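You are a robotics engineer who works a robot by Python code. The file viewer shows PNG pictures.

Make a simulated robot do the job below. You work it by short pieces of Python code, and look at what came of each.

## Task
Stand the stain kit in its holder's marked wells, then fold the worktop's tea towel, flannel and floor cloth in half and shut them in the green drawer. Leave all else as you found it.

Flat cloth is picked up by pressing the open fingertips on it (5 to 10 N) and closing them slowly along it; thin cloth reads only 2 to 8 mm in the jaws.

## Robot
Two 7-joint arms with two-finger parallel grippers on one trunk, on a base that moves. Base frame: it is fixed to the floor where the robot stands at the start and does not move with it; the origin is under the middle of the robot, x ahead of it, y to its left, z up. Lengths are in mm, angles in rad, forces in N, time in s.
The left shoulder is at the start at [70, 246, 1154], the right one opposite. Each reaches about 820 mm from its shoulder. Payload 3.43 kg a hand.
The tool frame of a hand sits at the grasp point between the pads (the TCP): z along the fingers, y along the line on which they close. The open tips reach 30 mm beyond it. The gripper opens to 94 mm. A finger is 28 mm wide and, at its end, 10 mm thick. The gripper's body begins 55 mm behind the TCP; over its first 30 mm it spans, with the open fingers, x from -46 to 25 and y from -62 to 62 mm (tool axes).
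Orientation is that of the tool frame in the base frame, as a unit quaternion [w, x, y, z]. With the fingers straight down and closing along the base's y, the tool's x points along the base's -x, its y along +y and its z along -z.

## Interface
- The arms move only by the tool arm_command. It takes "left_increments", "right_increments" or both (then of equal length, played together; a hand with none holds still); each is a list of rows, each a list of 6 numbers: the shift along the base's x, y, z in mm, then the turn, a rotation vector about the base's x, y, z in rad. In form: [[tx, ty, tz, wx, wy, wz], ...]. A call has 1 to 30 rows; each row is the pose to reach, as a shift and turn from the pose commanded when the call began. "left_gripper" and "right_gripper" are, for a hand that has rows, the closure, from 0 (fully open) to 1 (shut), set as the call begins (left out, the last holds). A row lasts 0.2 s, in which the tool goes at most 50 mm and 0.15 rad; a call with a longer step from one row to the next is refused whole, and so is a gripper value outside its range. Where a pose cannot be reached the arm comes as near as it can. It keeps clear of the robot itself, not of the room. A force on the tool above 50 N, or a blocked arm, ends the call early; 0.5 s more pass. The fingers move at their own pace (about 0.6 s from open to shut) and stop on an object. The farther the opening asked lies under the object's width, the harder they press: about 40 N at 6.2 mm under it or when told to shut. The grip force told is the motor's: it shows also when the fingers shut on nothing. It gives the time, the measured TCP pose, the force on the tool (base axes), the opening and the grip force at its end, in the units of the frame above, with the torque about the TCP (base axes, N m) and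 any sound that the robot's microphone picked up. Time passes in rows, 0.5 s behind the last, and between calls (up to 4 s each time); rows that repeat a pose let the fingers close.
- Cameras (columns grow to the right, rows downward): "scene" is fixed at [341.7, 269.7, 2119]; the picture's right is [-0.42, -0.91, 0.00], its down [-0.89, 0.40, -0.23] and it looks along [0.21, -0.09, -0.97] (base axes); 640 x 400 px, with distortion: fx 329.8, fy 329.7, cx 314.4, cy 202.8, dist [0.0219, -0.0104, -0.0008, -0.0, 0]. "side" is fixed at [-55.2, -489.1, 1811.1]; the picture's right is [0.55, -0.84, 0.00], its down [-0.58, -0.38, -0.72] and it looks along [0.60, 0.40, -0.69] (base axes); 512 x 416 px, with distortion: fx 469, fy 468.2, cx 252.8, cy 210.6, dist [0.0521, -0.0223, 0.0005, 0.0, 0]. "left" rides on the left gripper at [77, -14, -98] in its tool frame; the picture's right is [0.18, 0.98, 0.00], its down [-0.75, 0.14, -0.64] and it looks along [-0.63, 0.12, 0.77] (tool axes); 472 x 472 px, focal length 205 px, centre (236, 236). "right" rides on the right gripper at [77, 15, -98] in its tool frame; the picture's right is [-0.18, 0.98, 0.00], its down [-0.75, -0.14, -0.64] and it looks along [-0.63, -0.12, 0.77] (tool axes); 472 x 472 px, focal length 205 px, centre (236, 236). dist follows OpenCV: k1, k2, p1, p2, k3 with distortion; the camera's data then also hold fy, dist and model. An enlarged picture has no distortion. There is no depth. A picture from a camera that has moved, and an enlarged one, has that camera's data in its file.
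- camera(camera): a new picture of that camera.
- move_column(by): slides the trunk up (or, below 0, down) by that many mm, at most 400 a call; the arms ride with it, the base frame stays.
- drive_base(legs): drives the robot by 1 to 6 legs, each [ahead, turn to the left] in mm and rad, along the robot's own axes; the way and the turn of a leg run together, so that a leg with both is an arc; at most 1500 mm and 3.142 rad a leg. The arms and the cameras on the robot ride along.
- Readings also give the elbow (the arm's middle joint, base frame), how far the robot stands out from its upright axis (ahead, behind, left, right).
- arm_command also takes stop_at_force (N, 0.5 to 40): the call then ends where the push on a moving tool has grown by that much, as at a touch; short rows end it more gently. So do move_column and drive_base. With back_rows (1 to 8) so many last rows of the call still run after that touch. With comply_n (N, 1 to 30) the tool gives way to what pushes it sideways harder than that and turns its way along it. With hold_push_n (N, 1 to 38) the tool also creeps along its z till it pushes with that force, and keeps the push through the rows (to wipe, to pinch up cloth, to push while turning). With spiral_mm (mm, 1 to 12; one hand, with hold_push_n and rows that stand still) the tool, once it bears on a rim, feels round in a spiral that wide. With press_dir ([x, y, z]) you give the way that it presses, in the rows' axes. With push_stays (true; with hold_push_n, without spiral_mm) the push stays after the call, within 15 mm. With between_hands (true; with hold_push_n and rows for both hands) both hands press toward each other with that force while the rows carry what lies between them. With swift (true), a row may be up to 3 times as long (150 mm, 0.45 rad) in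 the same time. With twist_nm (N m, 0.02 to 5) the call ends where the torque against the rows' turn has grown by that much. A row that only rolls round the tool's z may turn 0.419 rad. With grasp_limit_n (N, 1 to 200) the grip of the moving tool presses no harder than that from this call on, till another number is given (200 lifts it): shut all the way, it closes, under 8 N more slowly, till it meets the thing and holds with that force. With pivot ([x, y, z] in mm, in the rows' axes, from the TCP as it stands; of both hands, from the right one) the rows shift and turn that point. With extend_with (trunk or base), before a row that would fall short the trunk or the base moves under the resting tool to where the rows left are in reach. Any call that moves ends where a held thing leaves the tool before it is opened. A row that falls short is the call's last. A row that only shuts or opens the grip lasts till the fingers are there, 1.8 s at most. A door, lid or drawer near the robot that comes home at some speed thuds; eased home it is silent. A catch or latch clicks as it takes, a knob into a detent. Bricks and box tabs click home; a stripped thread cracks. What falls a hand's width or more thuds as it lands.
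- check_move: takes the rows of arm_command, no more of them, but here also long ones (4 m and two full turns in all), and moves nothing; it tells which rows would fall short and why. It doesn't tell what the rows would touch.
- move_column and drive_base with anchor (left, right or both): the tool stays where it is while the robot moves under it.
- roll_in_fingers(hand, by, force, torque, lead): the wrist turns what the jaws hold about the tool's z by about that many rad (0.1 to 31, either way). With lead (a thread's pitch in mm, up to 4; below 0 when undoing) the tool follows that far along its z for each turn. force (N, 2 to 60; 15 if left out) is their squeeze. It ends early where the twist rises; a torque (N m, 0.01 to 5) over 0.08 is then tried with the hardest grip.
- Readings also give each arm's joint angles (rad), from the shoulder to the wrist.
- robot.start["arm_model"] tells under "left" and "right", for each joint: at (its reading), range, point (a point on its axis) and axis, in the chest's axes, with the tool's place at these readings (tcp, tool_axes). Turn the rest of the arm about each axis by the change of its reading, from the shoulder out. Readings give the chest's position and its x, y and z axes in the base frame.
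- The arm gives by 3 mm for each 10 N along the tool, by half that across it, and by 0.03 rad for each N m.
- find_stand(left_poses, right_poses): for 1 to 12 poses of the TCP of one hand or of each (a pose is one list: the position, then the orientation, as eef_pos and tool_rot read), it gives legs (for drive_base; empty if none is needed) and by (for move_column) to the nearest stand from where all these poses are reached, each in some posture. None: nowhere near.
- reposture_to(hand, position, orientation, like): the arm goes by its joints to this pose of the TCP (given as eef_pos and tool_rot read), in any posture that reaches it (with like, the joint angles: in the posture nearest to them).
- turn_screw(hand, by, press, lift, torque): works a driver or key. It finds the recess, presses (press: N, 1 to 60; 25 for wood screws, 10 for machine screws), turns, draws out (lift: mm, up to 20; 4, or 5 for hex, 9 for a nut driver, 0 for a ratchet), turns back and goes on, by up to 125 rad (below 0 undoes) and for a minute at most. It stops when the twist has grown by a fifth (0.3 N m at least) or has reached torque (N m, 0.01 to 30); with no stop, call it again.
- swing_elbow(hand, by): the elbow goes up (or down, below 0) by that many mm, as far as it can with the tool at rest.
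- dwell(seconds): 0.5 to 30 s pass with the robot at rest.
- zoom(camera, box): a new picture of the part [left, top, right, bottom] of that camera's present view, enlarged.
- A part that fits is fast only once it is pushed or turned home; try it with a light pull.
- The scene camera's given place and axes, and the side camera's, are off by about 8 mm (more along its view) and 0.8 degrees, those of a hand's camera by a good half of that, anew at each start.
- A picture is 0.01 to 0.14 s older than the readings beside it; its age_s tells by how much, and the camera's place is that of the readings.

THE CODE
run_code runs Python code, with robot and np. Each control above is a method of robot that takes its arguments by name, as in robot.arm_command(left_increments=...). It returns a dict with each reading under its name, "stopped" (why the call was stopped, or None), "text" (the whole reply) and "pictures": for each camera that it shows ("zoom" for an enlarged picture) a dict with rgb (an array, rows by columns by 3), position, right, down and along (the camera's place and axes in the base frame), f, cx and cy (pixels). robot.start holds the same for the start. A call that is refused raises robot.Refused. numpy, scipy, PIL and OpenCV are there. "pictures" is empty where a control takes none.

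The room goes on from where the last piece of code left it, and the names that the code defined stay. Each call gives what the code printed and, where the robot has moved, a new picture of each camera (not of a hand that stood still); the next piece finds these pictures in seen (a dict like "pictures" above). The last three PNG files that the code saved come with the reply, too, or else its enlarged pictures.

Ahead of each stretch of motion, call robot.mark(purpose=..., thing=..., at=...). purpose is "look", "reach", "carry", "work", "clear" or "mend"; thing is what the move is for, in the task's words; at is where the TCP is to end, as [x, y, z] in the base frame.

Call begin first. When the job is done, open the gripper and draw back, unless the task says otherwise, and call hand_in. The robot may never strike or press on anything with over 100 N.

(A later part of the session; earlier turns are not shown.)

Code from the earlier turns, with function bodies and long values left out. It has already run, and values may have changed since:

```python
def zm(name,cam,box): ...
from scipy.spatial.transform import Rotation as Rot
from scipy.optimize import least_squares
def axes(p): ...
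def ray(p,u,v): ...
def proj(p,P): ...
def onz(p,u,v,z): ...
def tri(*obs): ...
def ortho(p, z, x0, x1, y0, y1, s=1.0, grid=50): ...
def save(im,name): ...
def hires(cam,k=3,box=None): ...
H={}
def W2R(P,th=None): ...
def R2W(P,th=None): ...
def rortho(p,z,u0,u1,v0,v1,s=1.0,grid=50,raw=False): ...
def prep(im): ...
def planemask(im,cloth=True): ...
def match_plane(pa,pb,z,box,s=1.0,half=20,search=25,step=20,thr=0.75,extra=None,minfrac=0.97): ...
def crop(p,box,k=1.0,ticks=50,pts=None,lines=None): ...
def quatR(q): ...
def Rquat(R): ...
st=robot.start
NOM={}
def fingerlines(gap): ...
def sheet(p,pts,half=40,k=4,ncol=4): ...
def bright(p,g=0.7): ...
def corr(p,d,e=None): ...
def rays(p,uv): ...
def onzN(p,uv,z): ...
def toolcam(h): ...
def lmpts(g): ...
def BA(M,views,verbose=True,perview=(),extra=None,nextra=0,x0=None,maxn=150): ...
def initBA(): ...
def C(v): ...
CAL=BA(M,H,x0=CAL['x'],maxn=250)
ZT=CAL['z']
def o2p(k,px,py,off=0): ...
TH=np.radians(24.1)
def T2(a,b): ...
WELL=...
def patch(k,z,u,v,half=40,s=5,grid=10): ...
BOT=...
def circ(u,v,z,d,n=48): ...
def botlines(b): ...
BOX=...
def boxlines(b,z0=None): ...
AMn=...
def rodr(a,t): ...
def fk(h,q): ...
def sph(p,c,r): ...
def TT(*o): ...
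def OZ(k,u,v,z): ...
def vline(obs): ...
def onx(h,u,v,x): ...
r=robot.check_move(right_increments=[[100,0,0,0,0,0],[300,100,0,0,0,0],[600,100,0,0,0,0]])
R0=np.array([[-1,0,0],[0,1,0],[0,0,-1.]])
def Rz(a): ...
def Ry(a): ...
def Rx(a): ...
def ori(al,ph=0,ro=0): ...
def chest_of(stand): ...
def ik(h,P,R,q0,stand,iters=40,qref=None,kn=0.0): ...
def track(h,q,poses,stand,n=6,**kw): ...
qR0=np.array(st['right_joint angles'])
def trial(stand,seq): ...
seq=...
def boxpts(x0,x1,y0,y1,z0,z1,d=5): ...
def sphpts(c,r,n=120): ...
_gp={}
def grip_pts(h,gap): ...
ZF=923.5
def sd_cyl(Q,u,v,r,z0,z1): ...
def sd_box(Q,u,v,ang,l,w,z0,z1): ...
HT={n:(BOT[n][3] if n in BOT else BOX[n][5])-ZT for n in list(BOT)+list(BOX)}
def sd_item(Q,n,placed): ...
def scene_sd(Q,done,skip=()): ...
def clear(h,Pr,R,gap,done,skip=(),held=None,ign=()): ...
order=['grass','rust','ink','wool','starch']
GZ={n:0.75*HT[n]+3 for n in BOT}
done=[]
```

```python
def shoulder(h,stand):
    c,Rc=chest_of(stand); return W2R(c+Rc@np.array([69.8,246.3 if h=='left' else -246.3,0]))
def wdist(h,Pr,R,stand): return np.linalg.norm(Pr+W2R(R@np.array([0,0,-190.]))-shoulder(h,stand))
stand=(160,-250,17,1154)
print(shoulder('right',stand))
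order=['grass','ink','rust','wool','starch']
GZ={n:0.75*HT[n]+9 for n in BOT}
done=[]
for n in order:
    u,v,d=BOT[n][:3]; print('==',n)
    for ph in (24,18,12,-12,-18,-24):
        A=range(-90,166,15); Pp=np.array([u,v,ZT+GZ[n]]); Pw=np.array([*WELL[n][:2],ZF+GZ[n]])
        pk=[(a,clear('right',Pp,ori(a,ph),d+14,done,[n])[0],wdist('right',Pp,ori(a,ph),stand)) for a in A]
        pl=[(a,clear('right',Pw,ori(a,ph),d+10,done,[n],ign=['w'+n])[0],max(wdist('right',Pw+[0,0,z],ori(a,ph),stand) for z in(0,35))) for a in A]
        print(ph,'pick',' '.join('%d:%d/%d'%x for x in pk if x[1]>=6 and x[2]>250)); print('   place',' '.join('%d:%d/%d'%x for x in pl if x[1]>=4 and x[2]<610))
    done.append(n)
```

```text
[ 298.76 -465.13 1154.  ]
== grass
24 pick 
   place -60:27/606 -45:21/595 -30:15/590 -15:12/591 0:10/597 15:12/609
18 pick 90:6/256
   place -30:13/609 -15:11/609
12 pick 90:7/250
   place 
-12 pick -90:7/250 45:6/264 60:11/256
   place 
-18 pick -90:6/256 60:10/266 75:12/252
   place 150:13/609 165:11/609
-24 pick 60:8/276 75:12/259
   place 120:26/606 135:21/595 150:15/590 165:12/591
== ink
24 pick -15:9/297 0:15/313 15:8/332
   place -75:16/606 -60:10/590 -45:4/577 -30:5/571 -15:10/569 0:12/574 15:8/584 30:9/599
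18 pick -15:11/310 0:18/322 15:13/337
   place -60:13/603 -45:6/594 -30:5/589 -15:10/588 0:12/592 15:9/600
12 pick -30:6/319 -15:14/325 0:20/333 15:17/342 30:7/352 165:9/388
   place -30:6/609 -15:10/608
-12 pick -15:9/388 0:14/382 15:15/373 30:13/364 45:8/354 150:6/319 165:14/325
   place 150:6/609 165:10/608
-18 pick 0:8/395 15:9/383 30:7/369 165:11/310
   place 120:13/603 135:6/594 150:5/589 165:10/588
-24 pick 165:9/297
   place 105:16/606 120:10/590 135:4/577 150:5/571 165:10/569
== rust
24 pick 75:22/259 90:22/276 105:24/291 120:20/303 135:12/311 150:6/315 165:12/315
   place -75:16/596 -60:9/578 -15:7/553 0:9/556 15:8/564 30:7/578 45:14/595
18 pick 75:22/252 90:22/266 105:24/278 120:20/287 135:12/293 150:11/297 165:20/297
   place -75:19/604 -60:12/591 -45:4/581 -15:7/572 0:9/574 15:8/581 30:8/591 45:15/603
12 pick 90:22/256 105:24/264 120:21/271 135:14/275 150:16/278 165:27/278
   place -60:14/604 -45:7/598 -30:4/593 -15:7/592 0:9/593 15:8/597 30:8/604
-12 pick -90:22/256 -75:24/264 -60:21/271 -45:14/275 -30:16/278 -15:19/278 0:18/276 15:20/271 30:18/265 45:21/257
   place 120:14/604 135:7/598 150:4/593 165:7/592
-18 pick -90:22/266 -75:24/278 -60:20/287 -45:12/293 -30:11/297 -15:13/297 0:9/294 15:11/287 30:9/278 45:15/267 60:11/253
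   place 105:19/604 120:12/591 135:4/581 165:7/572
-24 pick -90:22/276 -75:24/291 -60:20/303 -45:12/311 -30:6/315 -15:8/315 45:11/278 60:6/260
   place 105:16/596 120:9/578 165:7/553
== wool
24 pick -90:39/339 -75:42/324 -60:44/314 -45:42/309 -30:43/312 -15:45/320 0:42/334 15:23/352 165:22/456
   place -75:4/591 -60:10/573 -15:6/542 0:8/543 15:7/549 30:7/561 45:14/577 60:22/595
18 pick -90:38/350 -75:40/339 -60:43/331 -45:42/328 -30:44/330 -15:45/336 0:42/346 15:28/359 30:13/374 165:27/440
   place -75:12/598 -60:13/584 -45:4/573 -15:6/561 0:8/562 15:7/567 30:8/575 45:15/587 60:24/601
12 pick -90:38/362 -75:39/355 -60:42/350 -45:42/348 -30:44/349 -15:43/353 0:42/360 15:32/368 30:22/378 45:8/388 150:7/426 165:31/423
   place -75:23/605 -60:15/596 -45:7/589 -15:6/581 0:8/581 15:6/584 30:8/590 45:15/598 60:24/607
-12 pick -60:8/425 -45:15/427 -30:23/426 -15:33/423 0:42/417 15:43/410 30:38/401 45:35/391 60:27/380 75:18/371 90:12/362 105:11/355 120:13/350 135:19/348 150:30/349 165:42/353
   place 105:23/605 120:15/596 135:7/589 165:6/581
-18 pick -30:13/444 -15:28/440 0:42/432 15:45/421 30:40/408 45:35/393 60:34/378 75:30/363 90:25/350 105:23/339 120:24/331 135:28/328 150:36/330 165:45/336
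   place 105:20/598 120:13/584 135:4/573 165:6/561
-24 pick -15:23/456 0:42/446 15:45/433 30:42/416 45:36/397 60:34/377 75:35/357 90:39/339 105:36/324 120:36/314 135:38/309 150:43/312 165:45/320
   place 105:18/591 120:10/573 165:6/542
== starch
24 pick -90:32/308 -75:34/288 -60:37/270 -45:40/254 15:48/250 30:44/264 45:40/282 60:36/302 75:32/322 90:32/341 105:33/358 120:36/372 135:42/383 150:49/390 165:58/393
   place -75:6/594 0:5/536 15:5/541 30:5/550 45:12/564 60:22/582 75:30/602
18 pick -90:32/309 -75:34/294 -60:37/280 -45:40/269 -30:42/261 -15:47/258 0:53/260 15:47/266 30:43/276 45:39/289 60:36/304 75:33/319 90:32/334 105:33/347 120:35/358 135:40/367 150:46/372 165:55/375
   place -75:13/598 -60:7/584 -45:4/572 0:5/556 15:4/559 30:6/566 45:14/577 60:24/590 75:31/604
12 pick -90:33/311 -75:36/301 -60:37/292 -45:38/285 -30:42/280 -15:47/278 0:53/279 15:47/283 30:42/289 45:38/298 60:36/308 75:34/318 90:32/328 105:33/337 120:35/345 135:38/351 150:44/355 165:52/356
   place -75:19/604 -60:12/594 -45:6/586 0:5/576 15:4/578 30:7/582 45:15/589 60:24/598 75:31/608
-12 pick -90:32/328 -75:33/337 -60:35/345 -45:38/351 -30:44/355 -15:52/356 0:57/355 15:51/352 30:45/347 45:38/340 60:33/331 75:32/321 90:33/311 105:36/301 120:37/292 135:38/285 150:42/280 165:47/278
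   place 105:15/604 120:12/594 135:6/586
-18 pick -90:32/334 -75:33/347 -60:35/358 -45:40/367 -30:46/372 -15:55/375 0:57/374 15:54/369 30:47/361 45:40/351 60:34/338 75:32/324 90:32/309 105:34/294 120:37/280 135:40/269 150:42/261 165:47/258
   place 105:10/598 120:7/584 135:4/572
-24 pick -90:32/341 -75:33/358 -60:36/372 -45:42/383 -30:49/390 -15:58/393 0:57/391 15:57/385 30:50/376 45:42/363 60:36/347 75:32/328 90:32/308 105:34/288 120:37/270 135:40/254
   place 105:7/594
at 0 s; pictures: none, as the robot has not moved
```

```python
ST=dict(robot.start)
def upd(r):
    for k,v in r.items():
        if k not in('pictures','text'): ST[k]=v
    return r
def cur(h):
    P=W2R(np.array(ST[h+'_eef_pos'],float)); R=quatR(np.array(ST[h+'_tool_rot'],float))
    return P,R
def toang(R,near=None):
    a,b,c=Rot.from_matrix(R@R0.T).as_euler('ZYX'); al=np.degrees(a-TH)
    if near is not None: al+=360*np.round((near-al)/360)
    else: al=(al+150)%360-150
    return np.array([al,-np.degrees(b),np.degrees(c)])
def cur6(h,near=None):
    P,R=cur(h); return np.r_[P,toang(R,near)]
def p6(w):
    w=np.array(w,float); return np.r_[w,np.zeros(6-len(w))]
def blend(wps,rad=40):
    wps=[p6(w) for w in wps]; rads=rad if hasattr(rad,'__len__') else [rad]*(len(wps)-2)
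    def ln(a,b): return max(np.linalg.norm((b-a)[:3]),np.linalg.norm((b-a)[3:])*1.5,1e-6)
    pts=[wps[0]]
    def line(a,b):
        n=max(2,int(max(np.linalg.norm((b-a)[:3]),np.linalg.norm((b-a)[3:])*3)/1.5)); return [a+(b-a)*s for s in np.linspace(0,1,n+1)[1:]]
    for i in range(1,len(wps)-1):
        a,b,c=wps[i-1:i+2]; r=rads[i-1]
        f1=min(r/ln(a,b),0.5 if i>1 else 0.9); f2=min(r/ln(b,c),0.5 if i<len(wps)-2 else 0.9)
        p,q=b+(a-b)*f1,b+(c-b)*f2
        pts+=line(pts[-1],p); pts+=[(1-s)**2*p+2*s*(1-s)*b+s*s*q for s in np.linspace(0,1,41)[1:]]
    pts+=line(pts[-1],wps[-1]); return np.array(pts)
def arclen(pts,v,w):
    Rs=Rot.from_matrix(np.array([ori(*p[3:]) for p in pts])); dr=(Rs[1:]*Rs[:-1].inv()).magnitude()
    dp=np.linalg.norm(np.diff(pts[:,:3],axis=0),axis=1)
    return np.maximum(np.maximum(dp/v,dr/w),1e-9)
def timing(S,acc=2.5,dec=3.0,n=None):
    # S rows at full speed; ramps over acc and dec rows
    N=int(np.ceil(S+acc/2+dec/2)) if S>(acc+dec)/2 else max(2,int(np.ceil(np.sqrt(2*S*(acc+dec)))))
    if n: N=max(N,n)
    t=np.linspace(0,N,N*50+1); vel=np.minimum(1,np.minimum(t/max(acc,1e-6),(N-t)/max(dec,1e-6))); s=np.cumsum(vel); s=s/s[-1]
    return s[50::50]
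def sample(pts,v=46,w=0.14,acc=2.5,dec=3.0,n=None):
    s=np.r_[0,np.cumsum(arclen(pts,v,w))]; u=timing(s[-1],acc,dec,n)*s[-1]
    return np.array([np.interp(u,s,pts[:,i]) for i in range(6)]).T
def incs(h,rows,P0=None,Rc=None):
    if P0 is None: P0,Rc=cur(h)
    return [[float(x) for x in np.r_[R2W(r[:3]-P0),Rot.from_matrix(ori(*r[3:])@Rc.T).as_rotvec()]] for r in rows]
def standnow():
    x,y,hd=ST['robot x, y, heading']; c=W2R(np.array(ST['chest position'],float)); A=np.array(ST['chest axes'])
    return (c[0],c[1],np.degrees(np.arctan2(A[0][1],A[0][0])-TH),c[2])
def virt(rows,stand):
    s0=standnow(); out=[]
    for r in rows:
        r=p6(r); d=Rz(np.radians(s0[2]-stand[2]))@(r[:3]-[stand[0],stand[1],stand[3]])
        out.append(np.r_[d+[s0[0],s0[1],s0[3]],r[3]+s0[2]-stand[2],r[4:]])
    return np.array(out)
PLAN={'grass':(-24,70,135),'ink':(18,0,-10),'rust':(15,90,40),'wool':(12,20,45),'starch':(12,45,50)}
stand=(165,-215,17,1154)
seq=[]
for n in order:
    ph,a1,a2=PLAN[n]; u,v=BOT[n][:2]; U,V=WELL[n][:2]
    seq+=[(u,v,ZT+GZ[n]+70,a1,ph),(u,v,ZT+GZ[n],a1,ph),(u,v,ZT+GZ[n]+90,a1,ph),(U,V,ZF+GZ[n]+45,a2,ph),(U,V,ZF+GZ[n],a2,ph),(U,V,ZF+GZ[n]+45,a2,ph)]
    print(n,[round(wdist('right',np.array(s[:3]),ori(*s[3:]),stand)) for s in seq[-6:]])
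print(standnow())
for k in (12,24):
    print(robot.check_move(right_increments=incs('right',virt(seq[:k],stand)))['text'])
```

```text
grass [265, 258, 270, 606, 604, 606]
ink [359, 351, 363, 599, 596, 599]
rust [290, 278, 297, 613, 609, 613]
wool [407, 395, 412, 603, 598, 603]
starch [324, 307, 331, 594, 588, 594]
(np.float64(0.14173378940847006), np.float64(-0.1729495097995813), np.float64(-24.1), np.float64(1153.5))
right hand would fall short: row 1, 2, 3, 4, 8 (row 1: joint 1, 6 at its end (1 is at the shoulder); short by 60.0 mm and 0.279 rad; another posture of the arm reaches the last pose; with extend_with the robot looks for a place from which the rows are in reach)
right hand would fall short: row 1, 2, 3, 4, 8 (row 1: joint 1, 6 at its end (1 is at the shoulder); short by 60.0 mm and 0.279 rad; another posture of the arm reaches the last pose; with extend_with the robot looks for a place from which the rows are in reach)
at 0 s; pictures: scene, side
```

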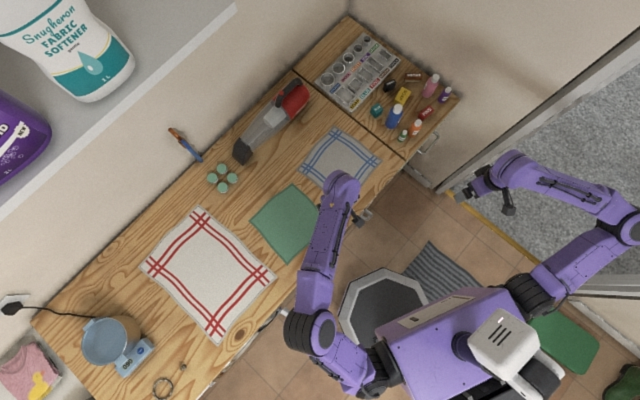

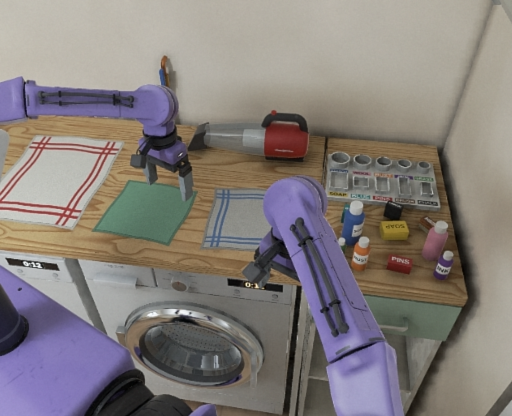

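```python
def rotv(a,t,v): return v*np.cos(t)+np.cross(a,v)*np.sin(t)+a*(a@v)*(1-np.cos(t))
def pk1(a,u,v):
    u=u-a*(a@u); v=v-a*(a@v); return np.arctan2(a@np.cross(u,v),u@v)
def pk2(a1,a2,u,v):
    # rot(a1,t1) rot(a2,t2) u = v
    d=a1@a2; al=(d*(a2@u)-a1@v)/(d*d-1); be=(d*(a1@v)-a2@u)/(d*d-1); c=np.cross(a1,a2)
    g2=(u@u-al*al-be*be-2*al*be*d)/(c@c)
    if g2<0: return []
    out=[]
    for g in(np.sqrt(g2),-np.sqrt(g2)):
        z=al*a1+be*a2+g*c; out.append((pk1(a1,z,v),pk1(a2,u,z)))
    return out
def three(A,R):
    out=[]
    for t1,t2 in pk2(A[0],A[1],A[2],R@A[2]):
        R3=(rodr(A[0],t1)@rodr(A[1],t2)).T@R; u=np.cross(A[2],[0.31,0.52,0.79]); out.append(np.array([t1,t2,pk1(A[2],u,R3@u)]))
    return out
def wrap(q,lim):
    mid=lim.mean(1); return (q-mid+np.pi)%(2*np.pi)-np.pi+mid
def frame2(a,b):
    a=a/np.linalg.norm(a); b=b-a*(a@b); b/=np.linalg.norm(b); return np.array([a,b,np.cross(a,b)]).T
_tab={}
def aik(h,w,stand,sw,branch=-1):
    # sw: 0 = elbow up, 90 = outward
    m=AMn[h]; c,Rc=chest_of(stand); w=p6(w); Pl=Rc.T@(R2W(w[:3])-c); Rl=Rc.T@ori(*w[3:])
    S,E,Wp=m['P'][1],m['P'][3],m['P'][5]; Rd=Rl@m['R'].T; Wt=Pl+Rd@(Wp-m['tcp'])
    if h not in _tab:
        q4=np.linspace(0.25,2.9,300); _tab[h]=(q4,np.array([np.linalg.norm(E+rotv(m['A'][3],q-m['at'][3],Wp-E)-S) for q in q4]))
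    q4s,ds=_tab[h]; d=np.linalg.norm(Wt-S)
    if d>ds.max(): return None
    q4=np.interp(-d,-ds[ds.argmax():],q4s[ds.argmax():]); W1=E+rotv(m['A'][3],q4-m['at'][3],Wp-E)
    n=(Wt-S)/d; up=np.array([0,0,1.])-n*n[2]; up/=np.linalg.norm(up); out=np.cross(n,up)*(1 if h=='right' else -1)
    e=np.cos(np.radians(sw))*up+np.sin(np.radians(sw))*out
    Rs=frame2(n,e)@frame2(W1-S,E-S).T
    best=None
    for a in three(m['A'][:3],Rs):
        for b in three(m['A'][4:],(Rs@rodr(m['A'][3],q4-m['at'][3])).T@Rd):
            q=wrap(np.r_[a,q4-m['at'][3],b]+m['at'],m['lim'])
            if branch and np.sign(q[5])!=branch: continue
            mg=np.minimum(q-m['lim'][:,0],m['lim'][:,1]-q).min()
            if best is None or mg>best[1]: best=(q,mg,W2R(c+Rc@(S+Rs@(E-S))))
    return best
def swr(h,w,stand,mg=0.03):
    ok=[s for s in range(-30,151,10) if (lambda r:r is not None and r[1]>mg)(aik(h,w,stand,s))]
    return ok
def fmt(ok):
    if not ok: return '-'
    out=[];a=ok[0];p=a
    for s in ok[1:]+[999]:
        if s!=p+10: out.append('%d..%d'%(a,p)); a=s
        p=s
    return ','.join(out)
def swivel(h):
    s=standnow(); S=shoulder(h,s); P,R=cur(h); W=P+W2R(R@[0,0,-190.]); E=W2R(np.array(ST[h+'_elbow'],float))
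    n=(W-S)/np.linalg.norm(W-S); up=np.array([0,0,1.])-n*n[2]; up/=np.linalg.norm(up); out=np.cross(n,up)*(1 if h=='right' else -1)
    return np.degrees(np.arctan2((E-S)@out,(E-S)@up))
print(swivel('right'),swivel('left'),aik('right',cur6('right'),standnow(),swivel('right')))
for s in range(30,131,20): print(s,aik('right',seq[0],stand,s))
for z in (1154,1210,1255):
    stand=(165,-215,17,z); print(z)
    for i,n in enumerate(order): print('  ',n,[fmt(swr('right',s,stand)) for s in seq[6*i:6*i+5]])
```

```text
78.67087803651124 39.49081120137656 (array([-0.5 ,  2.01, -2.15,  2.07, -0.25, -2.17,  1.62]), np.float64(0.4203825148253677), array([ -62.7 , -517.45, 1273.14]))
30 (array([ 0.19,  2.66,  2.89,  2.47, -0.52, -1.46, -0.08]), np.float64(-0.32244276984187037), array([ 325.72, -570.36, 1408.08]))
50 (array([ 0.3 ,  2.33,  2.88,  2.47, -0.57, -1.81,  0.23]), np.float64(-0.3168136902727432), array([ 338.39, -645.04, 1347.11]))
70 (array([ 0.49,  2.  ,  2.79,  2.47, -0.5 , -2.24,  0.56]), np.float64(-0.2218324627505841), array([ 356.2 , -693.93, 1264.96]))
90 (array([ 1.31,  1.72,  2.05,  2.47,  0.02, -3.03,  1.29]), np.float64(-0.1721091233911074), array([ 377.02, -711.12, 1171.54]))
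110 None
130 None
1154
   grass ['-', '-', '-', '-30..130', '-30..120']
   ink ['-30..-20,110..130', '-30..-10,120..140', '-30..-20,100..130', '-30..130', '-30..120']
   rust ['-30..-20,70..120', '-30..-10,60..120', '-30..-20,70..110', '-30..130', '-30..130']
   wool ['-30..-10,60..120', '-30..-10,40..130', '-30..-10,60..120', '-30..130', '-30..130']
   starch ['-30..-20,50..120', '-30..-10,40..130', '-30..-30,60..120', '-30..130', '-30..130']
1210
   grass ['-', '-30..40,80..100', '-', '-30..120', '-30..120']
   ink ['-30..-10,120..140', '-30..-10,40..60,120..150', '-30..-10,120..140', '-30..120', '-30..120']
   rust ['-30..-20,60..120', '-30..-10,40..130', '-30..-20,60..120', '-30..130', '-30..120']
   wool ['-30..-10,50..130', '-30..0,20..140', '-30..-10,50..130', '-30..130', '-30..120']
   starch ['-30..-20,50..130', '-30..0,40..130', '-30..-20,50..120', '-30..130', '-30..120']
1255
   grass ['-20..20,80..90', '-30..60,80..110', '-', '-30..120', '-30..120']
   ink ['-30..-10,120..150', '-30..80,110..150', '-30..-10,120..140', '-30..120', '-30..110']
   rust ['-30..-10,50..120', '-20..0,20..130', '-30..-10,50..120', '-30..120', '-30..120']
   wool ['-30..-10,30..140', '-30..150', '-30..-10,40..130', '-30..120', '-30..120']
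   starch ['-30..-10,40..130', '-30..10,30..140', '-30..-10,40..130', '-30..120', '-30..120']
at 0 s; pictures: none, as the robot has not moved
```

```python
print('base vertex',TT(('scene0',915/0.6,637/0.6),('right0',817,104)),TT(('scene0',832/0.6,672/0.6),('right0',983,64)))
def aik(h,w,stand,sw,branch=-1,sb=1):
    m=AMn[h]; c,Rc=chest_of(stand); w=p6(w); Pl=Rc.T@(R2W(w[:3])-c); Rl=Rc.T@ori(*w[3:])
    S,E,Wp=m['P'][1],m['P'][3],m['P'][5]; Rd=Rl@m['R'].T; Wt=Pl+Rd@(Wp-m['tcp'])
    if h not in _tab:
        q4=np.linspace(0.25,2.9,300); _tab[h]=(q4,np.array([np.linalg.norm(E+rotv(m['A'][3],q-m['at'][3],Wp-E)-S) for q in q4]))
    q4s,ds=_tab[h]; d=np.linalg.norm(Wt-S)
    if d>ds.max(): return None
    q4=np.interp(-d,-ds[ds.argmax():],q4s[ds.argmax():]); W1=E+rotv(m['A'][3],q4-m['at'][3],Wp-E)
    n=(Wt-S)/d; up=np.array([0,0,1.])-n*n[2]; up/=np.linalg.norm(up); out=np.cross(n,up)*(1 if h=='right' else -1)
    e=np.cos(np.radians(sw))*up+np.sin(np.radians(sw))*out
    Rs=frame2(n,e)@frame2(W1-S,E-S).T
    best=None
    for a in three(m['A'][:3],Rs):
        for b in three(m['A'][4:],(Rs@rodr(m['A'][3],q4-m['at'][3])).T@Rd):
            q=wrap(np.r_[a,q4-m['at'][3],b]+m['at'],m['lim'])
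            if branch and np.sign(q[5])!=branch: continue
            if sb and q[1]>np.pi/2: continue
            mg=np.minimum(q-m['lim'][:,0],m['lim'][:,1]-q).min()
            if best is None or mg>best[1]: best=(q,mg,W2R(c+Rc@(S+Rs@(E-S))))
    return best
aik('right',seq[0],stand,50)
print([ (round(q,2),round(d)) for q,d in zip(*[t[::15] for t in _tab['right']])])
def mkseq(PLAN):
    seq=[]
    for n in order:
        ph,a1,a2=PLAN[n]; u,v=BOT[n][:2]; U,V=WELL[n][:2]
        seq+=[(u,v,ZT+GZ[n]+50,a1,ph),(u,v,ZT+GZ[n],a1,ph),(U,V,ZF+GZ[n]+35,a2,ph),(U,V,ZF+GZ[n],a2,ph)]
    return seq
PLAN={'grass':(-28,60,140),'ink':(20,10,-15),'rust':(18,95,0),'wool':(15,20,0),'starch':(15,45,30)}
seq=mkseq(PLAN)
for stand in [(195,-225,3,1154),(195,-225,3,1250),(195,-200,8,1250),(195,-170,12,1250)]:
    print(stand,shoulder('right',stand))
    for i,n in enumerate(order): print('  ',n,[(fmt(swr('right',s,stand)),round(wdist('right',np.array(s[:3]),ori(*s[3:]),stand))) for s in seq[4*i:4*i+4]])
```

```text
base vertex (array([ 186.33, -196.97,  201.04]), [0.6, 0.6]) (array([273.71,  -6.36, 159.05]), [3.4, 3.4])
[(np.float64(0.25), 626), (np.float64(0.38), 624), (np.float64(0.52), 619), (np.float64(0.65), 610), (np.float64(0.78), 600), (np.float64(0.91), 586), (np.float64(1.05), 570), (np.float64(1.18), 552), (np.float64(1.31), 531), (np.float64(1.45), 508), (np.float64(1.58), 482), (np.float64(1.71), 455), (np.float64(1.85), 425), (np.float64(1.98), 394), (np.float64(2.11), 361), (np.float64(2.24), 327), (np.float64(2.38), 291), (np.float64(2.51), 254), (np.float64(2.64), 216), (np.float64(2.78), 177)]
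(195, -225, 3, 1154) [ 277.59 -467.31 1154.  ]
   grass [('20..80', 307), ('-20..90', 305), ('-30..130', 600), ('-30..130', 600)]
   ink [('-30..-10,120..140', 343), ('-30..-10,110..140', 339), ('-30..130', 602), ('-30..130', 600)]
   rust [('-20..-20,110..120', 294), ('-30..-10,110..120', 287), ('-30..130', 595), ('-30..130', 592)]
   wool [('-30..-10,110..130', 387), ('-30..0,110..140', 380), ('-30..130', 592), ('-30..130', 589)]
   starch [('100..100', 323), ('-20..-10,100..100', 313), ('-30..140', 595), ('-30..130', 591)]
(195, -225, 3, 1250) [ 277.59 -467.31 1250.  ]
   grass [('-20..90', 311), ('-10..100', 325), ('-30..130', 603), ('-30..130', 608)]
   ink [('-30..0,110..150', 342), ('-30..0,110..150', 352), ('-30..130', 601), ('-30..130', 605)]
   rust [('-30..0,100..120', 289), ('-30..20,100..110', 298), ('-30..130', 592), ('-30..130', 595)]
   wool [('-30..10,110..140', 380), ('-30..10,100..150', 385), ('-30..130', 587), ('-30..130', 589)]
   starch [('-30..10', 311), ('-30..40,90..90', 316), ('-30..130', 588), ('-30..130', 590)]
(195, -200, 8, 1250) [ 298.4  -434.19 1250.  ]
   grass [('-20..90', 289), ('-20..90', 304), ('-30..120', 597), ('-30..120', 601)]
   ink [('-30..-10,110..150', 361), ('-30..0,110..150', 370), ('-30..120', 594), ('-30..120', 597)]
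   rust [('-30..0,110..130', 290), ('-20..10,110..130', 300), ('-30..120', 582), ('-30..120', 585)]
   wool [('-30..0,110..140', 392), ('-30..10,110..150', 397), ('-30..120', 573), ('-30..120', 575)]
   starch [('-30..0,100..130', 304), ('-30..20,100..110', 309), ('-30..130', 572), ('-30..130', 573)]
(195, -170, 12, 1250) [ 314.48 -396.41 1250.  ]
   grass [('-30..30', 275), ('-30..60', 291), ('-30..110', 599), ('-30..110', 604)]
   ink [('-30..-10,120..150', 388), ('-30..-10,110..150', 397), ('-30..120', 595), ('-30..110', 599)]
   rust [('-30..0,110..120', 304), ('-20..0,110..130', 313), ('-30..120', 580), ('-30..110', 583)]
   wool [('-30..0,110..140', 413), ('-30..0,110..150', 419), ('-30..120', 567), ('-30..120', 570)]
   starch [('-30..0,110..140', 309), ('-30..10,110..140', 314), ('-30..120', 563), ('-30..120', 564)]
at 0 s; pictures: none, as the robot has not moved
```

```python
stand=(190,-275,-62,1154); print(shoulder('left',stand),shoulder('right',stand))
def good(h,w,stand,sws=(20,40,60,80)):
    return all((lambda r:r is not None and r[1]>0.05)(aik(h,w,stand,s)) for s in sws)
done=[]
for n in order:
    u,v,d=BOT[n][:3]; print('==',n)
    for ph in (26,18,10,0,-10,-18,-26):
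        A=range(-240,31,15); Pp=np.array([u,v,ZT+GZ[n]]); Pw=np.array([*WELL[n][:2],ZF+GZ[n]])
        pk=[(a,clear('left',Pp,ori(a,ph),d+14,done,[n])[0],wdist('left',Pp,ori(a,ph),stand)) for a in A]
        pl=[(a,clear('left',Pw,ori(a,ph),d+10,done,[n],ign=['w'+n])[0],max(wdist('left',Pw+[0,0,z],ori(a,ph),stand) for z in(0,35))) for a in A]
        pk=[x for x in pk if x[1]>=6 and x[2]>275 and good('left',[*Pp,x[0],ph],stand,(30,60))]
        pl=[x for x in pl if x[1]>=4 and x[2]<612 and good('left',[*Pw,x[0],ph],stand,(30,60))]
        if pk and pl:
            print(ph,'pick',' '.join('%d:%d/%d'%x for x in pk)); print('   place',' '.join('%d:%d/%d'%x for x in pl))
    done.append(n)
```

```text
[ 440.24 -221.   1154.  ] [   5.3  -452.26 1154.  ]
== grass
== ink
26 pick -15:8/501 0:14/522
   place -90:23/601 -75:16/586 -60:10/577 -30:5/577 -15:10/586 0:11/601
18 pick -180:8/540 -165:9/525 -150:7/510 -15:11/507 0:18/523 15:13/538
   place -75:19/608 -60:13/601 -45:6/599 -30:5/601 -15:10/607
-18 pick -195:11/507 -180:18/523 -165:12/538 0:8/540 15:9/525 30:7/510
   place -225:6/599 -210:5/601 -195:10/607
-26 pick -195:8/501 -180:14/522 -165:6/544
   place -210:5/577 -195:10/586 -180:11/601
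== rust
26 pick -240:20/423 -225:12/415 -195:10/389 -150:14/328 -135:10/307 -45:21/275 -30:22/291 -15:28/311
   place -120:9/608 -105:15/587 -90:24/567 -75:15/551 -60:9/541 -15:7/545 0:9/558 15:8/576 30:7/596
18 pick -240:20/399 -225:12/394 -210:11/385 -195:16/374 -180:7/361 -165:9/346 -150:20/331 -135:18/316 -120:11/303 -105:14/292 -90:22/286 -75:24/284 -60:21/287 -45:22/294 -30:25/305 -15:31/319
   place -120:12/611 -105:19/596 -90:26/583 -75:19/572 -60:12/564 -45:4/561 -15:7/567 0:9/576 15:8/588 30:8/603
10 pick -240:21/374 -225:15/371 -210:18/366 -195:24/360 -180:20/352 -165:21/343 -150:27/335 -135:26/327 -120:16/320 -105:16/314 -90:22/311 -75:24/310 -60:21/311 -45:23/315 -30:28/321 -15:35/328 0:38/337
   place -105:22/606 -90:29/599 -75:22/593 -60:15/589 -45:8/587 -30:4/588 -15:7/591 0:9/595 15:8/602 30:9/610
-10 pick -240:21/311 -225:23/315 -210:28/321 -195:35/328 -180:38/337 -165:36/345 -150:38/354 -135:33/361 -120:27/367 -105:22/372 -90:22/375 -75:24/376 -60:21/374 -45:15/371 -30:18/366 -15:22/360 0:21/352 15:23/343 30:21/335
   place -240:15/589 -225:8/587 -210:4/588 -195:7/591 -180:9/595 -165:8/602 -150:9/610
-18 pick -240:21/287 -225:22/294 -210:25/305 -195:31/319 -180:37/334 -165:37/349 -150:38/364 -135:29/377 -120:24/387 -105:22/395 -90:22/400 -75:24/401 -60:20/399 -45:12/394 -30:11/385 -15:13/374 0:9/361 15:11/346 30:9/331
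   place -225:4/561 -195:7/567 -180:9/576 -165:8/588 -150:8/603
-26 pick -225:21/275 -210:22/291 -195:28/311 -180:36/333 -165:38/354 -150:35/375 -135:26/392 -120:21/407 -105:21/417 -90:22/424 -75:24/425 -60:20/423 -45:12/415 -15:7/389
   place -195:7/545 -180:9/558 -165:8/576 -150:7/596
== wool
26 pick -195:21/573 -180:43/555 -165:45/534 -150:42/512 -135:37/491 -120:34/472 -105:35/457 -90:38/447 -75:42/443 -60:45/446 -45:42/456 -30:43/471 -15:45/490 0:42/511 15:21/532
   place -75:17/519 -60:10/506 -15:6/505 0:8/516 15:7/533 30:6/553
18 pick -210:13/570 -195:27/559 -180:43/546 -165:45/531 -150:40/516 -135:35/501 -120:34/488 -105:36/477 -90:38/471 -75:40/468 -60:43/470 -45:42/477 -30:44/487 -15:45/500 0:42/514 15:28/530
   place -135:4/594 -120:9/579 -105:4/564 -90:11/550 -75:20/538 -60:13/529 -45:4/525 -15:6/528 0:8/536 15:7/547 30:8/561
10 pick -225:11/556 -210:26/551 -195:34/545 -180:43/537 -165:43/529 -150:38/520 -135:34/512 -120:35/505 -105:37/499 -90:37/496 -75:39/494 -60:42/496 -45:43/499 -30:44/504 -15:43/511 0:42/519 15:32/528
   place -180:8/610 -165:6/604 -135:8/589 -120:16/580 -105:21/572 -90:27/564 -75:24/558 -60:16/553 -45:8/551 -15:6/553 0:8/557 15:6/563 30:8/571
0 pick -240:7/528 -225:23/528 -210:37/528 -195:39/528 -180:43/528 -165:39/528 -150:37/528 -135:35/528 -120:36/528 -105:36/528 -90:36/528 -75:39/528 -60:42/528 -45:39/528 -30:37/528 -15:39/528 0:42/528 15:36/528 30:17/528
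   place -240:21/583 -225:12/583 -210:6/583 -195:6/583 -180:8/583 -165:6/583 -150:6/583 -135:12/583 -120:21/583 -105:29/583 -90:36/583 -75:29/583 -60:21/583 -45:12/583 -30:6/583 -15:6/583 0:8/583 15:6/583 30:6/583
-10 pick -240:24/496 -225:37/499 -210:44/504 -195:43/511 -180:43/519 -165:34/528 -150:27/536 -135:19/544 -120:14/551 -105:10/556 -90:10/559 -75:10/560 -60:14/559 -45:20/556 -30:26/551 -15:34/545 0:42/537 15:41/529 30:27/520
   place -225:8/551 -195:6/553 -180:8/557 -165:6/563 -150:8/571 -135:15/579 -120:24/587 -105:31/595 -90:38/603 -75:31/609 0:8/610 15:6/604
-18 pick -240:39/470 -225:42/477 -210:44/487 -195:45/500 -180:43/514 -165:27/530 -150:13/545 -30:13/570 -15:28/559 0:42/546 15:45/531 30:36/516
   place -225:4/525 -195:6/528 -180:8/536 -165:7/547 -150:8/561 -135:15/576 -120:24/591 -105:31/606
-26 pick -240:45/446 -225:42/456 -210:43/471 -195:45/490 -180:43/511 -165:21/532 -15:21/573 0:42/555 15:45/534 30:42/512
   place -195:6/505 -180:8/516 -165:7/533 -150:6/553 -135:13/574 -120:22/596
== starch
26 pick -240:37/438 -225:42/435 -210:50/427 -195:59/416 -180:57/400 -165:57/382 -150:51/361 -30:44/288 -15:48/304 0:53/324
   place 0:5/477 15:5/492 30:5/511
18 pick -240:35/414 -225:40/412 -210:46/406 -195:55/397 -180:57/386 -165:54/373 -150:47/358 -30:42/307 -15:47/319 0:53/332
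   place -240:24/599 -225:14/604 -210:6/606 -195:4/604 -180:5/598 -135:4/565 -120:4/550 -105:4/535 -90:13/521 -75:14/508 -60:7/498 -45:4/492 0:5/499 15:4/509 30:6/522
10 pick -240:35/389 -225:38/387 -210:44/384 -195:52/379 -180:57/373 -165:51/365 -150:44/356 -135:38/348 -120:33/340 -60:37/323 -45:38/325 -30:41/329 -15:47/335 0:53/342 15:47/350
   place -240:24/577 -225:14/580 -210:7/581 -195:4/580 -180:5/577 -135:7/558 -120:17/549 -105:20/541 -90:26/533 -75:21/526 -60:13/521 -45:7/517 0:5/521 15:4/526 30:7/533
0 pick -240:35/356 -225:37/356 -210:42/356 -195:49/356 -180:55/356 -165:48/356 -150:42/356 -135:37/356 -120:34/356 -105:34/356 -90:34/356 -75:34/356 -60:35/356 -45:37/356 -30:42/356 -15:49/356 0:55/356 15:48/356 30:42/356
   place -225:12/549 -210:5/549 -180:6/549 -150:5/549 -135:12/549 -120:22/549 -105:30/549 -90:38/549 -75:30/549 -60:22/549 -45:12/549 -30:5/549 0:6/549 30:5/549
-10 pick -240:37/323 -225:38/325 -210:41/329 -195:47/335 -180:53/342 -165:47/350 -150:42/359 -135:37/367 -120:36/375 -105:34/381 -90:32/385 -75:33/388 -60:35/389 -45:38/387 -30:44/384 -15:52/379 0:57/373 15:51/365 30:44/356
   place -225:7/517 -180:5/521 -165:4/526 -150:7/533 -135:14/542 -120:24/550 -105:31/558 -90:39/566 -75:31/572 -60:24/577 -45:14/580 -30:7/581 -15:4/580 0:5/577
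-18 pick -210:42/307 -195:47/319 -180:53/332 -165:47/347 -150:43/362 -135:39/377 -120:36/390 -105:33/400 -90:32/408 -75:33/413 -60:35/414 -45:40/412 -30:46/406 -15:55/397 0:57/386 15:54/373 30:47/358
   place -225:4/492 -180:5/499 -165:4/509 -150:6/522 -135:14/536 -120:24/551 -105:31/566 -90:38/579 -75:31/591 -60:24/599 -45:14/604 -30:6/606 -15:4/604 0:5/598
-26 pick -210:44/288 -195:48/304 -180:53/324 -165:48/346 -150:44/367 -135:40/387 -120:35/405 -105:32/419 -90:32/430 -75:34/436 -60:37/438 -45:42/435 -30:50/427 -15:59/416 0:57/400 15:57/382 30:51/361
   place -180:5/477 -165:5/492 -150:5/511 -135:12/532 -120:21/553 -105:29/574 -90:31/592 -75:29/608
at 0 s; pictures: none, as the robot has not moved
```

```python
stand=(188,-292,-68,1154); print(shoulder('left',stand))
PLAN={'grass':(-20,-105,-225),'ink':(-12,-190,-240),'rust':(0,-95,-90),'wool':(0,-90,-90),'starch':(0,-90,-90)}
seq=mkseq(PLAN)
BPLAN={'pins':(-98.9,-180),'brush':(-138.7,-180),'chalk':(-112.1,-180),'soap':(-79.4,0),'blue':(-101.2,-90)}
BZ={'pins':44.5,'brush':45,'chalk':53,'soap':44.5,'blue':49}
for n,(a1,a2) in BPLAN.items():
    u,v=BOX[n][:2]; U,V=WELL[n][:2]
    seq+=[(u,v,ZT+BZ[n]+50,a1,0),(u,v,ZT+BZ[n],a1,0),(U,V,ZF+BZ[n]+30,a2,0),(U,V,ZF+BZ[n],a2,0)]
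names=order+list(BPLAN); done=[]
for i,n in enumerate(names):
    d=BOT[n][2] if n in BOT else BOX[n][4]
    print(n,[(fmt(swr('left',s,stand)),round(wdist('left',np.array(s[:3]),ori(*s[3:]),stand))) for s in seq[4*i:4*i+4]],
      clear('left',np.array(seq[4*i+1][:3]),ori(*seq[4*i+1][3:]),d+14,done,[n]),clear('left',np.array(seq[4*i+3][:3]),ori(*seq[4*i+3][3:]),d+10,done,[n],ign=['w'+n]))
    done.append(n)
for a,b in ((0,12),(8,24),(16,32),(24,40)):
    print(robot.check_move(left_increments=incs('left',virt(seq[a:b],stand)))['text'])
def simlegs(legs,s0=None,n=20):
    u,v,hd=(s0 or standnow())[:3]; hd=np.radians(hd); tr=[]
    for a,t in legs:
        for i in range(n):
            u+=a/n*np.cos(hd+t/n/2); v+=a/n*np.sin(hd+t/n/2); hd+=t/n; tr.append((u,v,np.degrees(hd)))
    return np.array(tr)
sol=least_squares(lambda x:simlegs([[50,x[0]],[x[1],x[2]]])[-1]-stand[:3],[-0.4,300,-0.4]).x
legs=[[50,float(sol[0])],[float(sol[1]),float(sol[2])]]; print(legs)
for t in simlegs(legs)[9::5]:
    Rr_=Rz(np.radians(t[2]))[:2,:2]
    print(t,'Lhand',t[:2]+Rr_@[518,122],'Rhand',t[:2]+Rr_@[387,-267],'Relbow',t[:2]+Rr_@[154,-498])
```

```text
[ 442.51 -264.45 1154.  ]
grass [('20..90', 317), ('-10..100', 314), ('-20..130', 600), ('-10..130', 598)] (8.9, 'rust') (19.7, 'wink')
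ink [('-10..110', 477), ('-10..120', 474), ('-30..-30,30..130', 590), ('-30..-20,30..130', 587)] (16.5, 'wool') (15.8, 'grass')
rust [('40..110', 309), ('10..110', 301), ('-30..130', 592), ('-30..130', 588)] (21.7, 'starch') (34.2, 'ink')
wool [('-20..120', 492), ('-20..120', 486), ('-30..120', 558), ('-30..120', 553)] (36.2, 'brush') (36.7, 'rust')
starch [('80..100', 329), ('-20..-20,70..100', 318), ('-30..110', 527), ('-30..100', 522)] (34.8, 'blue') (38.5, 'wool')
pins [('-20..120', 397), ('-10..120', 395), ('-30..110', 512), ('-30..110', 511)] (14.5, 'table') (9.5, 'wblue')
brush [('-30..130', 526), ('-30..130', 524), ('-30..120', 555), ('-30..120', 554)] (15.0, 'table') (15.0, 'plate')
chalk [('-30..120', 465), ('-30..120', 463), ('-30..130', 602), ('-30..130', 600)] (10.6, 'plate') (21.9, 'wbrush')
soap [('-20..120', 429), ('-20..120', 427), ('-30..30', 437), ('-30..30', 436)] (14.5, 'table') (4.6, 'wblue')
blue [('-30..10,90..90', 357), ('-30..90', 354), ('-30..100', 473), ('-30..100', 472)] (19.0, 'table') (19.0, 'plate')
every row is in reach
every row is in reach
every row is in reach
every row is in reach
[[50, -0.49688387399387846], [301.5783534245217, -0.2693156676316704]]
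[ 21.47 -13.1  -38.33] Lhand [ 503.46 -238.69] Rhand [ 159.42 -462.57] Relbow [-166.62 -499.25]
[ 30.77 -21.44 -45.45] Lhand [ 481.09 -305.01] Rhand [ 111.97 -484.54] Relbow [-216.11 -480.54]
[ 38.96 -30.87 -52.57] Lhand [ 450.68 -368.06] Rhand [  62.16 -500.46] Relbow [-262.89 -455.84]
[ 82.74 -92.24 -56.43] Lhand [ 470.84 -456.36] Rhand [  74.29 -562.33] Relbow [-247.03 -495.94]
[ 122.28 -156.41  -60.28] Lhand [ 485.01 -545.82] Rhand [  82.23 -624.87] Relbow [-233.89 -537.01]
[ 157.43 -223.1   -64.14] Lhand [ 493.13 -636.03] Rhand [  85.94 -687.8 ] Relbow [-223.55 -578.88]
[ 188. -292.  -68.] Lhand [ 495.16 -726.58] Rhand [  85.41 -750.84] Relbow [-216.05 -621.34]
at 0 s; pictures: scene, side
```

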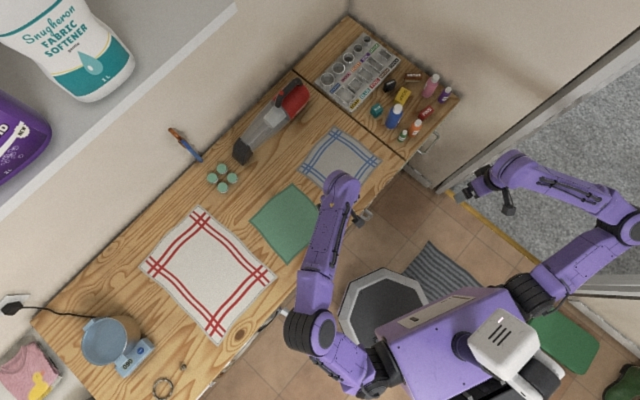

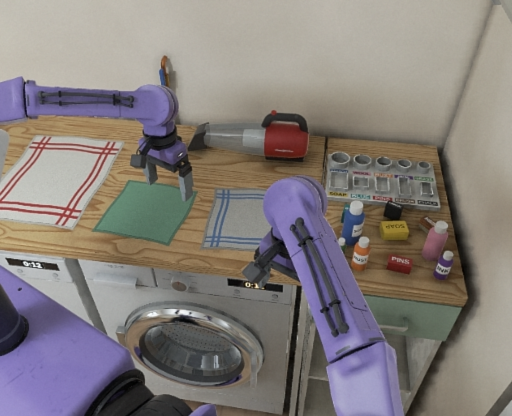

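```python
stand=(188,-303,-65.5,1154)
sol=least_squares(lambda x:simlegs([[50,x[0]],[x[1],x[2]]])[-1]-stand[:3],[-0.4,300,-0.4]).x
legs=[[50,float(sol[0])],[float(sol[1]),float(sol[2])]]; print(legs)
def mark(purpose,thing,at): robot.mark(purpose=purpose,thing=thing,at=[float(x) for x in R2W(np.array(at[:3],float))])
mark('reach','stain kit',[515,-722,1126])
r=upd(robot.drive_base(legs=legs)); print(r['text']); print(standnow(),cur6('left'),cur6('right'))
```

```text
[[50, -0.5651997727934089], [310.1019251114251, -0.1573665375322426]]
t: 4.1
left_eef_pos: [773.8, -443.7, 1125.7]
left_tool_rot: [-0.001, 0.346, 0.938, 0.0]
left_force: [0.1, 0.1, 0.3]
left_wrist_torque: [-0.04, 0.02, -0.01]
left_finger_gap: 94.0
left_grasp_force: 0.0
left_joint angles: [2.508, 0.337, 0.754, 1.529, -0.18, -1.614, 1.185]
left_elbow: [702.0, -118.0, 1366.0]
right_eef_pos: [421.0, -653.8, 1157.9]
right_tool_rot: [0.0, 0.346, 0.938, 0.001]
right_force: [0.4, 0.1, -0.2]
right_wrist_torque: [-0.03, 0.05, 0.01]
right_finger_gap: 94.0
right_grasp_force: 0.0
right_joint angles: [2.637, 1.133, 1.0, 2.068, -0.251, -2.176, 1.623]
right_elbow: [93.0, -677.0, 1273.0]
trunk travel left (down, up): [-734.0, 106.0]
robot x, y, heading: [298.1, -197.8, -0.71]
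stands out: [580.0, 270.0, 400.0, 570.0]
chest position: [300.8, -200.0, 1153.5]
chest axes: [[0.7597, -0.6503, -0.0015], [0.6503, 0.7597, 0.0001], [0.001, -0.0011, 1.0]]
(np.float64(192.91442843542234), np.float64(-305.39263792932917), np.float64(-64.66338623106135), np.float64(1153.5)) [ 525.17 -720.99 1125.7   -64.6    -0.11   -0.04] [ 117.34 -768.72 1157.9   -64.59   -0.04    0.11]
at 4 s; pictures: scene, right, left, side
```

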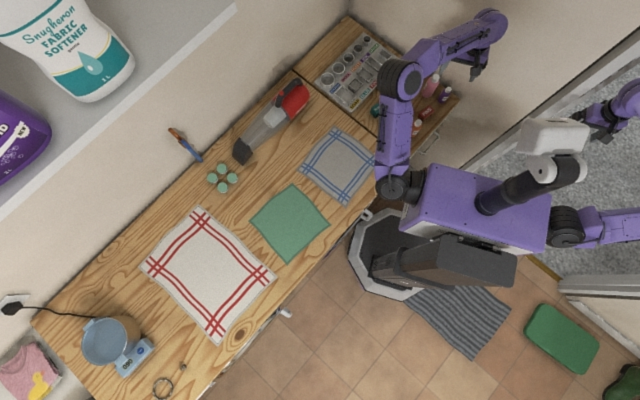

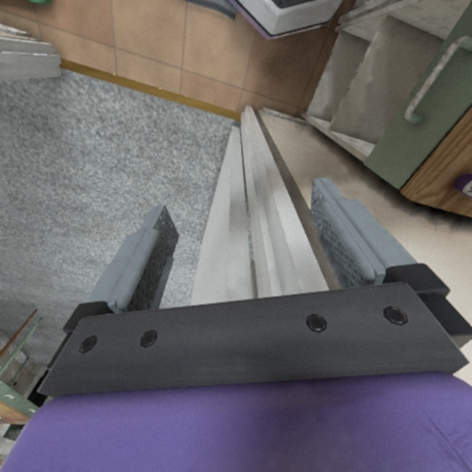

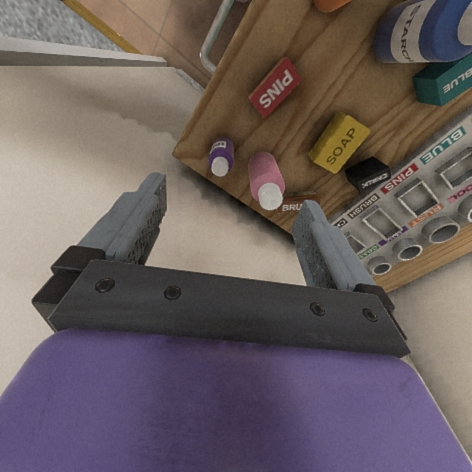

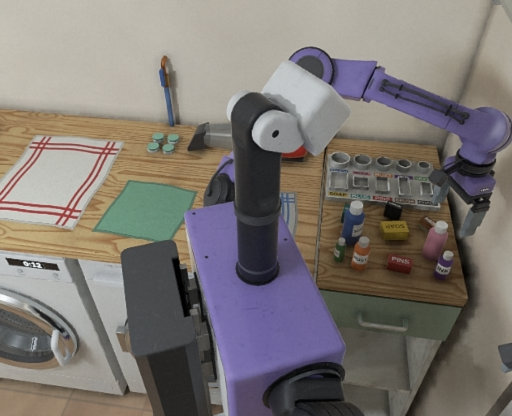

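```python
def welllines(n,inner=True):
    w=WELL[n]
    if n in BOT: return [circ(w[0],w[1],943.5,w[2]),circ(w[0],w[1],943.5,w[2]+6)]
    return boxlines([w[0],w[1],0,w[2],w[3],935.7])[:1]+boxlines([w[0],w[1],0,w[2]+6,w[3]+6,935.7])[:1]
DONE=[]
def alllines(skip=()):
    L=[]
    for n in WELL:
        L+=welllines(n)
        if n in DONE or n in skip: continue
        L+=botlines(BOT[n]) if n in BOT else boxlines(BOX[n])
    return L
def overlay(k,box=None,s=1.0,L=None,g=0.8):
    p=C(k); L=alllines() if L is None else L
    if box is None: box=[0,0,p['rgb'].shape[1],p['rgb'].shape[0]]
    ls=[]
    for l in L:
        col=(255,0,0)
        if isinstance(l,tuple): l,col=l
        q=proj(p,l)
        if np.abs(q).max()<6000: ls.append((q,col))
    return crop(bright(p,g),box,s,ticks=100,lines=ls)
H['left1']=hires('left',3,[160,0,472,312])
save(overlay('left1',s=1.5),'a1.png')
m=match_plane(C('sceneK'),C('left1'),ZT,(450,1080,-810,-420),half=12,search=12,step=8,thr=0.75); print(len(m),np.median(m[:,6:8],0),m[:,6:8].std(0))
m=match_plane(C('sideK'),C('left1'),ZT,(450,1080,-810,-420),half=12,search=12,step=8,thr=0.75); print(len(m),np.median(m[:,6:8],0),m[:,6:8].std(0))
```

```text
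183 [0.08 0.04] [0.87 2.76]
213 [0.21 0.24] [0.97 2.48]
at 4 s; pictures: a1.png
```

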